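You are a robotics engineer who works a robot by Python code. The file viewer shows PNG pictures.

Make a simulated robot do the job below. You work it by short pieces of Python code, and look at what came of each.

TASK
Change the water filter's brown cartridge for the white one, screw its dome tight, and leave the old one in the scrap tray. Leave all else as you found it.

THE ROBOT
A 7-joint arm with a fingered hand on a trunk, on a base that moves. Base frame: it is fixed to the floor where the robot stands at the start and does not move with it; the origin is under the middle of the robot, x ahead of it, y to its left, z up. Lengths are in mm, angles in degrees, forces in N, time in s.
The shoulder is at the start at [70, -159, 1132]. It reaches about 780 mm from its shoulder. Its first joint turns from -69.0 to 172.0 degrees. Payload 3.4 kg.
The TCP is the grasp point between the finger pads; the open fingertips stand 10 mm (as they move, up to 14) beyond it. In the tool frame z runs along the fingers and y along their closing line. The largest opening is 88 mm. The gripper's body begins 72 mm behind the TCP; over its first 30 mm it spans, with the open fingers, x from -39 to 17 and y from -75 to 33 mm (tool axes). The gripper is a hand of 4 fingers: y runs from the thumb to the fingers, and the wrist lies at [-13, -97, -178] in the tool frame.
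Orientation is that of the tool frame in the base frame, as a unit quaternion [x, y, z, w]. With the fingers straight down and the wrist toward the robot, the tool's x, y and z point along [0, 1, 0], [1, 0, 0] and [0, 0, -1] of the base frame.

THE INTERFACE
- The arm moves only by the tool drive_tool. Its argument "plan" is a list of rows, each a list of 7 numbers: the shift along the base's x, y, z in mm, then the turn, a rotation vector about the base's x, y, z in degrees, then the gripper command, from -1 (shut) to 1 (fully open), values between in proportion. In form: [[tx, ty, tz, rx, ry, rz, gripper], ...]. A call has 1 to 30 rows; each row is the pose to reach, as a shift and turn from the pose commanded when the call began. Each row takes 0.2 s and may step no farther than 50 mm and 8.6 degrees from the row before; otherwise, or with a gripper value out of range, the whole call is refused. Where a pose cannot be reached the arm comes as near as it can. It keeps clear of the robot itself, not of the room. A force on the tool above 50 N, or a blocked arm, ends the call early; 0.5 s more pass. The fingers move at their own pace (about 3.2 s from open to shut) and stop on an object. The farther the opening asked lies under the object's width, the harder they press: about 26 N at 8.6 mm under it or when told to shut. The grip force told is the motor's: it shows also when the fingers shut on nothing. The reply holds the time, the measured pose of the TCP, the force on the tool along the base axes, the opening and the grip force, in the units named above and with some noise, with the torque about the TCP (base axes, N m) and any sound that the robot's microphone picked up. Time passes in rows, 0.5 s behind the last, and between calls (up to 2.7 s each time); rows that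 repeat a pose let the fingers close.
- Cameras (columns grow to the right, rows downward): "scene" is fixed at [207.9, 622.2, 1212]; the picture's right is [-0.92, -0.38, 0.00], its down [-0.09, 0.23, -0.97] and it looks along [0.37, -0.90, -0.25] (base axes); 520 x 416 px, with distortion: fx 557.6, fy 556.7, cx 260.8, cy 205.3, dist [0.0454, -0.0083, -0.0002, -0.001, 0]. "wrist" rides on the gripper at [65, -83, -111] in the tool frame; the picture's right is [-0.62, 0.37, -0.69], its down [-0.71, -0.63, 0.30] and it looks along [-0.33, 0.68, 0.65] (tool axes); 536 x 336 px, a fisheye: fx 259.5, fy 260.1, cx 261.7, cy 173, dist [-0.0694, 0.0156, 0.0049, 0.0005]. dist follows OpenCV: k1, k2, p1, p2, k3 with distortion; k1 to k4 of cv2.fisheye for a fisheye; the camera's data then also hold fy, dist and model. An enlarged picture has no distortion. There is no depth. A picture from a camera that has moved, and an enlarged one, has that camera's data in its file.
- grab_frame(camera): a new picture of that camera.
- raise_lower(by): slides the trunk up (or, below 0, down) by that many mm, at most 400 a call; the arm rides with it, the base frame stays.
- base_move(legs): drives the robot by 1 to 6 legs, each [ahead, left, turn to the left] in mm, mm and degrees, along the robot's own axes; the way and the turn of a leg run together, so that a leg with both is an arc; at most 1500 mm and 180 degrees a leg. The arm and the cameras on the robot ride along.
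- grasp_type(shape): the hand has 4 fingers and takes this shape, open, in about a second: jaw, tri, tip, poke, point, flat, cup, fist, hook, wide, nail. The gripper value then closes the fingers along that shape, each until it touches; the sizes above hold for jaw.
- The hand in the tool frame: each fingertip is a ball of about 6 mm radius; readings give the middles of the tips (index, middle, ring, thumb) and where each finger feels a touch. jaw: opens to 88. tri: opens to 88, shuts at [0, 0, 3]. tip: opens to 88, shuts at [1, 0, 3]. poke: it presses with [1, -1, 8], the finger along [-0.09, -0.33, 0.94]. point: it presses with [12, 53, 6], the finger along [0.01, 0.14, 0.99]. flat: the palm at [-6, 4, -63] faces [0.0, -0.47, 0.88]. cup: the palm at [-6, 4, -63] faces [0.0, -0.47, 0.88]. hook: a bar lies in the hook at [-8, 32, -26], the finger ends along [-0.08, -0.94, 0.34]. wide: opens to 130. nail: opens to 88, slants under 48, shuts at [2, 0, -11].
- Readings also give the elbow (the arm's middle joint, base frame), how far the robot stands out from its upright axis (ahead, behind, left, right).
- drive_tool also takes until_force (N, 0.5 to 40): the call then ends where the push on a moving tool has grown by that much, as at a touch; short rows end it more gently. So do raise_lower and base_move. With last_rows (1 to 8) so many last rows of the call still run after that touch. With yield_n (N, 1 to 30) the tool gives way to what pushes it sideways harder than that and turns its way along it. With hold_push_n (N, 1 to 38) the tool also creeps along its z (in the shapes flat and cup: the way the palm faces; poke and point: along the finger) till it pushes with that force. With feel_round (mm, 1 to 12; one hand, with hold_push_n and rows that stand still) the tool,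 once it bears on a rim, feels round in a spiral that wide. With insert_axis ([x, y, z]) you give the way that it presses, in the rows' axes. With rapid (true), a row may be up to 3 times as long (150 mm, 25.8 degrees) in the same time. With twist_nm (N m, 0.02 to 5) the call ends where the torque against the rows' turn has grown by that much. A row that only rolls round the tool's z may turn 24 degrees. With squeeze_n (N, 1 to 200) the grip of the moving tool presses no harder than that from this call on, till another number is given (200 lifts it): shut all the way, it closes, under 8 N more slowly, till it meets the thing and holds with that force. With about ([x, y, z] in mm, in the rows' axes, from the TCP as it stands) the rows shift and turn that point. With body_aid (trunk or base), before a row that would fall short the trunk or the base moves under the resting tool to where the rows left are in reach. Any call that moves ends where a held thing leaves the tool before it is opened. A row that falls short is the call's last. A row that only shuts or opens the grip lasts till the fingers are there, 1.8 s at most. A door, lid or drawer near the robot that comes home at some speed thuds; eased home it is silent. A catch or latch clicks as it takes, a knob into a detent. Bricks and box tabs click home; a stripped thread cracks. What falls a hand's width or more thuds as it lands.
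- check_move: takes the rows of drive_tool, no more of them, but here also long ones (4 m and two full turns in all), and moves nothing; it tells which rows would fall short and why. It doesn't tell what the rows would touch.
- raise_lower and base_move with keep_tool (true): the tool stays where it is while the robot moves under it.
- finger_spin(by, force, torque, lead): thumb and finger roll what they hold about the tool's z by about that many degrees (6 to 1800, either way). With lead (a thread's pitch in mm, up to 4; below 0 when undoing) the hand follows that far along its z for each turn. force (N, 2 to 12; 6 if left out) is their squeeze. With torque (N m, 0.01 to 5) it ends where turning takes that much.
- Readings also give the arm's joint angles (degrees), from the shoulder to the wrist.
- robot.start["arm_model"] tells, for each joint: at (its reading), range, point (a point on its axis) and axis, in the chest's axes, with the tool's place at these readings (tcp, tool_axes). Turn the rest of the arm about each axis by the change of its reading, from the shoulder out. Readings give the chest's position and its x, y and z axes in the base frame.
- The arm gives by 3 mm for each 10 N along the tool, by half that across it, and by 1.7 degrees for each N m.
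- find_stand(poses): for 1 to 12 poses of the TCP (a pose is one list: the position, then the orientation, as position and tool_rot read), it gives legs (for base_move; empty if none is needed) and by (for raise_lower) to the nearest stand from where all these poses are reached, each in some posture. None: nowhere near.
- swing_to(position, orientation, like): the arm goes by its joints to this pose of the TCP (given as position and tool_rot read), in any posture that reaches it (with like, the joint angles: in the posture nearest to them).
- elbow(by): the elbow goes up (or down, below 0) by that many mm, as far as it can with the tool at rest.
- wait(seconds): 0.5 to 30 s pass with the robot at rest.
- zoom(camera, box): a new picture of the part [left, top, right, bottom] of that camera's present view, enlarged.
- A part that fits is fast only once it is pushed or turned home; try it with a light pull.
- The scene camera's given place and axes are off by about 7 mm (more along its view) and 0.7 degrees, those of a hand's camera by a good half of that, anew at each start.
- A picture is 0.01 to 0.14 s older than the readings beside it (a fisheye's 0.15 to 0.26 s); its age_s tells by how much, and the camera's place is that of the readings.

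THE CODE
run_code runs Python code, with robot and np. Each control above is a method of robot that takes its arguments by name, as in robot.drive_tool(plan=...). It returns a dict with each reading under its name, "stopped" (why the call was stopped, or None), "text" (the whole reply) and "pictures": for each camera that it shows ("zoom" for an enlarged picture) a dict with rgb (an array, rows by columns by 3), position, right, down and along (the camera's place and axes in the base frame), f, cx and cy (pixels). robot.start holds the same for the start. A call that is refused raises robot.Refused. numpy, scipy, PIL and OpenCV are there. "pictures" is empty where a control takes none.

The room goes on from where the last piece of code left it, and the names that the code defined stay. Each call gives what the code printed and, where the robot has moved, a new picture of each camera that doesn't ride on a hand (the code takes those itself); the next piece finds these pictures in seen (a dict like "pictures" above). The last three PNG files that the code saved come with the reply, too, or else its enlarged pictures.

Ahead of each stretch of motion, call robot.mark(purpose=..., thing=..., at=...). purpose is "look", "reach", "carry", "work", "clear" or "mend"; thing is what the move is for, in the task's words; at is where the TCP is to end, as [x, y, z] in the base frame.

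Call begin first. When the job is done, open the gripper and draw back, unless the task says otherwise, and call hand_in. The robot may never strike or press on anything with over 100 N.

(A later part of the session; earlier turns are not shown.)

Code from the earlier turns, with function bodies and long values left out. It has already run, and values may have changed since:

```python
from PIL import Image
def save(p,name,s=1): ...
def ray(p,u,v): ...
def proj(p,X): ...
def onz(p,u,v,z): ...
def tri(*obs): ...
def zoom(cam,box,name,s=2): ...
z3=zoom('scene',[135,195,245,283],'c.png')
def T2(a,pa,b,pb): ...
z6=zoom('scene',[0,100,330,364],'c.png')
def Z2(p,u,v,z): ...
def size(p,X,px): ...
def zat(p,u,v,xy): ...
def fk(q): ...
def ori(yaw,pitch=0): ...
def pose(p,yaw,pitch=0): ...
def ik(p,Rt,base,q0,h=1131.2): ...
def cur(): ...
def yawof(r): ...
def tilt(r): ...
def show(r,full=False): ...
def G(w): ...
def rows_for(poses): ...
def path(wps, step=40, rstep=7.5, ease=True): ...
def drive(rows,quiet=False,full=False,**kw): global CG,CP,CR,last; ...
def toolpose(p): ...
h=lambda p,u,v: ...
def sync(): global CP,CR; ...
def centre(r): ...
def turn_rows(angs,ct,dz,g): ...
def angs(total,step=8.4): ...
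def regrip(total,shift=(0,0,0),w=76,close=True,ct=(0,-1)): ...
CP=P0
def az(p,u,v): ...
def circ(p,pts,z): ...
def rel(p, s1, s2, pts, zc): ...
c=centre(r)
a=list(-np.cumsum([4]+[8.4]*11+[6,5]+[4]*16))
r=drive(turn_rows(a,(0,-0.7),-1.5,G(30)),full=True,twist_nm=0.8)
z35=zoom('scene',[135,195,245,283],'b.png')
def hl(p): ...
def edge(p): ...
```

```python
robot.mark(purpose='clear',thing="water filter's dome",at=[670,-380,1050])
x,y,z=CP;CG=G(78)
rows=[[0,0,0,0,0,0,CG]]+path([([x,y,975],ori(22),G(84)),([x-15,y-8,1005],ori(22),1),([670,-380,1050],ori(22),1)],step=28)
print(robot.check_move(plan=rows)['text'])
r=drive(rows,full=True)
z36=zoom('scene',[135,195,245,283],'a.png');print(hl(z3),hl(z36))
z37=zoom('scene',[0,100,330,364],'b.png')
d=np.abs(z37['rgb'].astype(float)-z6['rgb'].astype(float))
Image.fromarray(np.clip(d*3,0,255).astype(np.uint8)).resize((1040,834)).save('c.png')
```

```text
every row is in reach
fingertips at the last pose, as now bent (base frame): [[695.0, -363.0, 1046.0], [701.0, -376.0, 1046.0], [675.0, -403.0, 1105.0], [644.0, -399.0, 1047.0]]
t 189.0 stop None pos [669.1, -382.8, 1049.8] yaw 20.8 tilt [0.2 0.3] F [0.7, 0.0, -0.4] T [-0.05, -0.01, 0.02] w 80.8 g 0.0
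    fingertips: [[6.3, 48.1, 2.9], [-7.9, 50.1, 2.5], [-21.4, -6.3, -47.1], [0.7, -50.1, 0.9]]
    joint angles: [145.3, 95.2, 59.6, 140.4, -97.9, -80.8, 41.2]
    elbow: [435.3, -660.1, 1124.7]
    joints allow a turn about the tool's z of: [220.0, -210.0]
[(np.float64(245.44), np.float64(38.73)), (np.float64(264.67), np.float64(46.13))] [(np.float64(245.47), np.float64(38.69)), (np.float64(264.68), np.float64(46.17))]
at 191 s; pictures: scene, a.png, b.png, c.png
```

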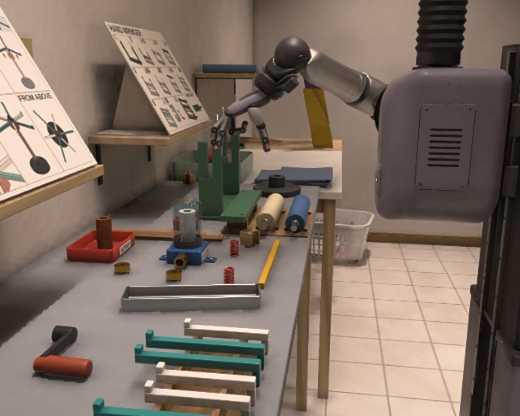

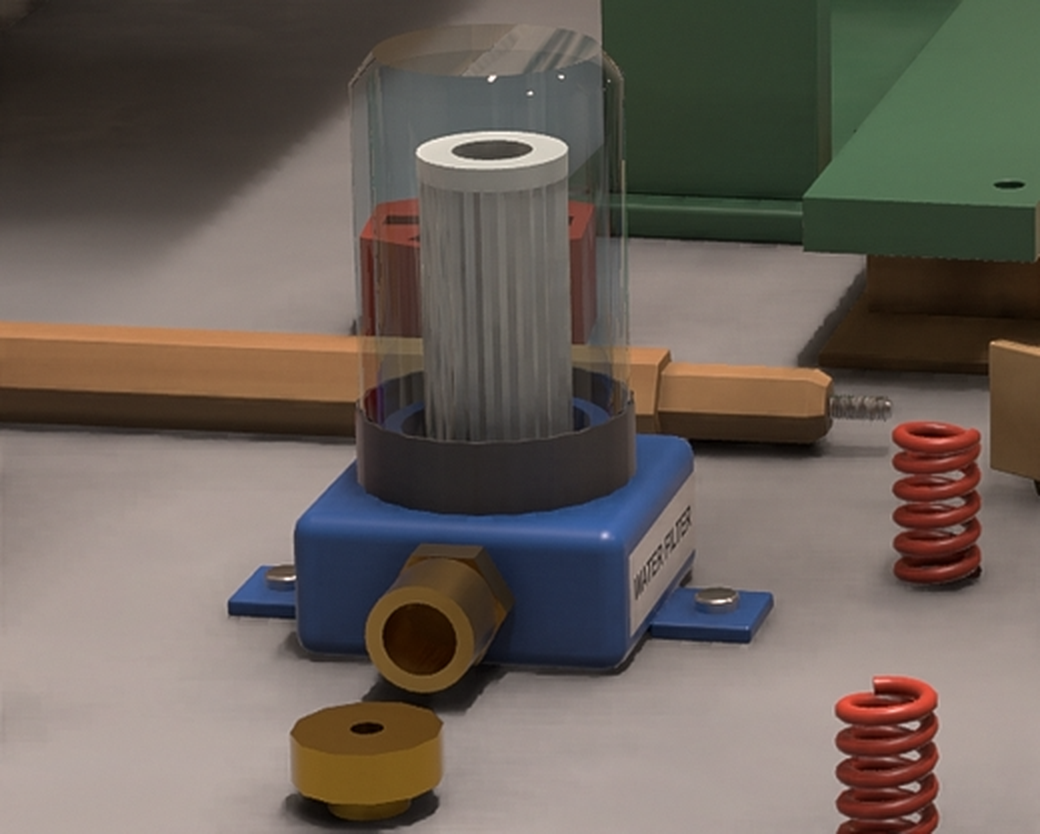

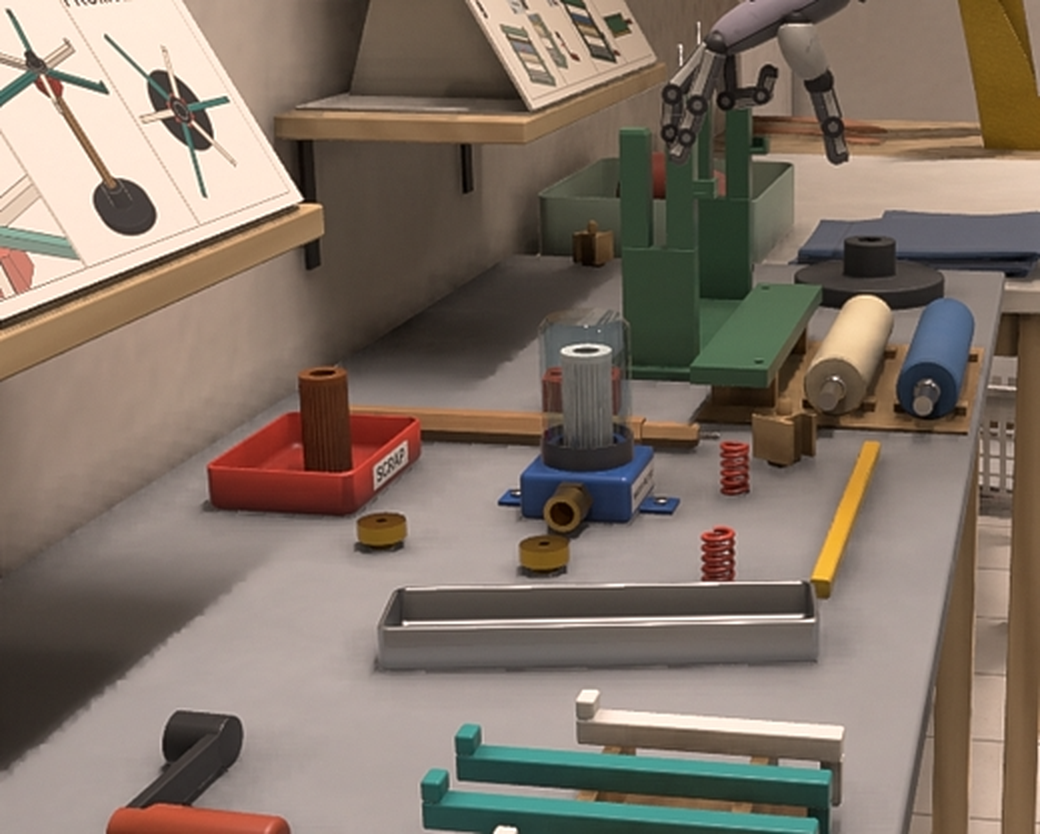

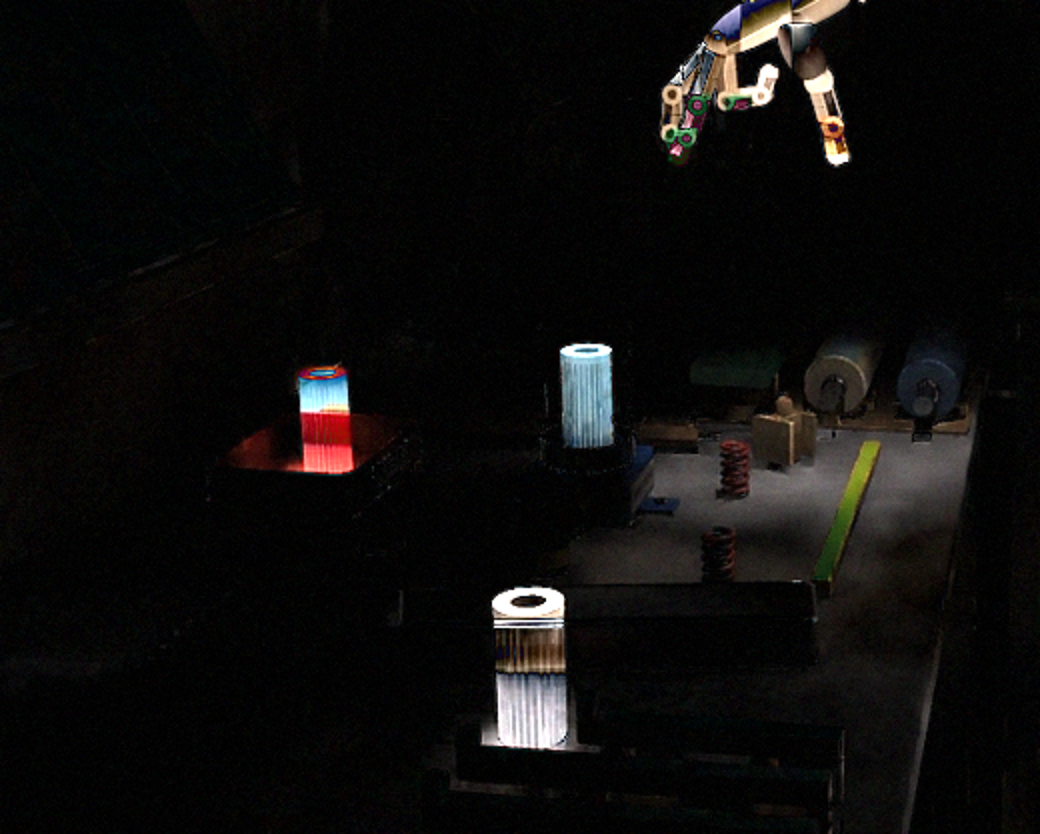

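Request:
hand_in()

```text
Handed in.
```

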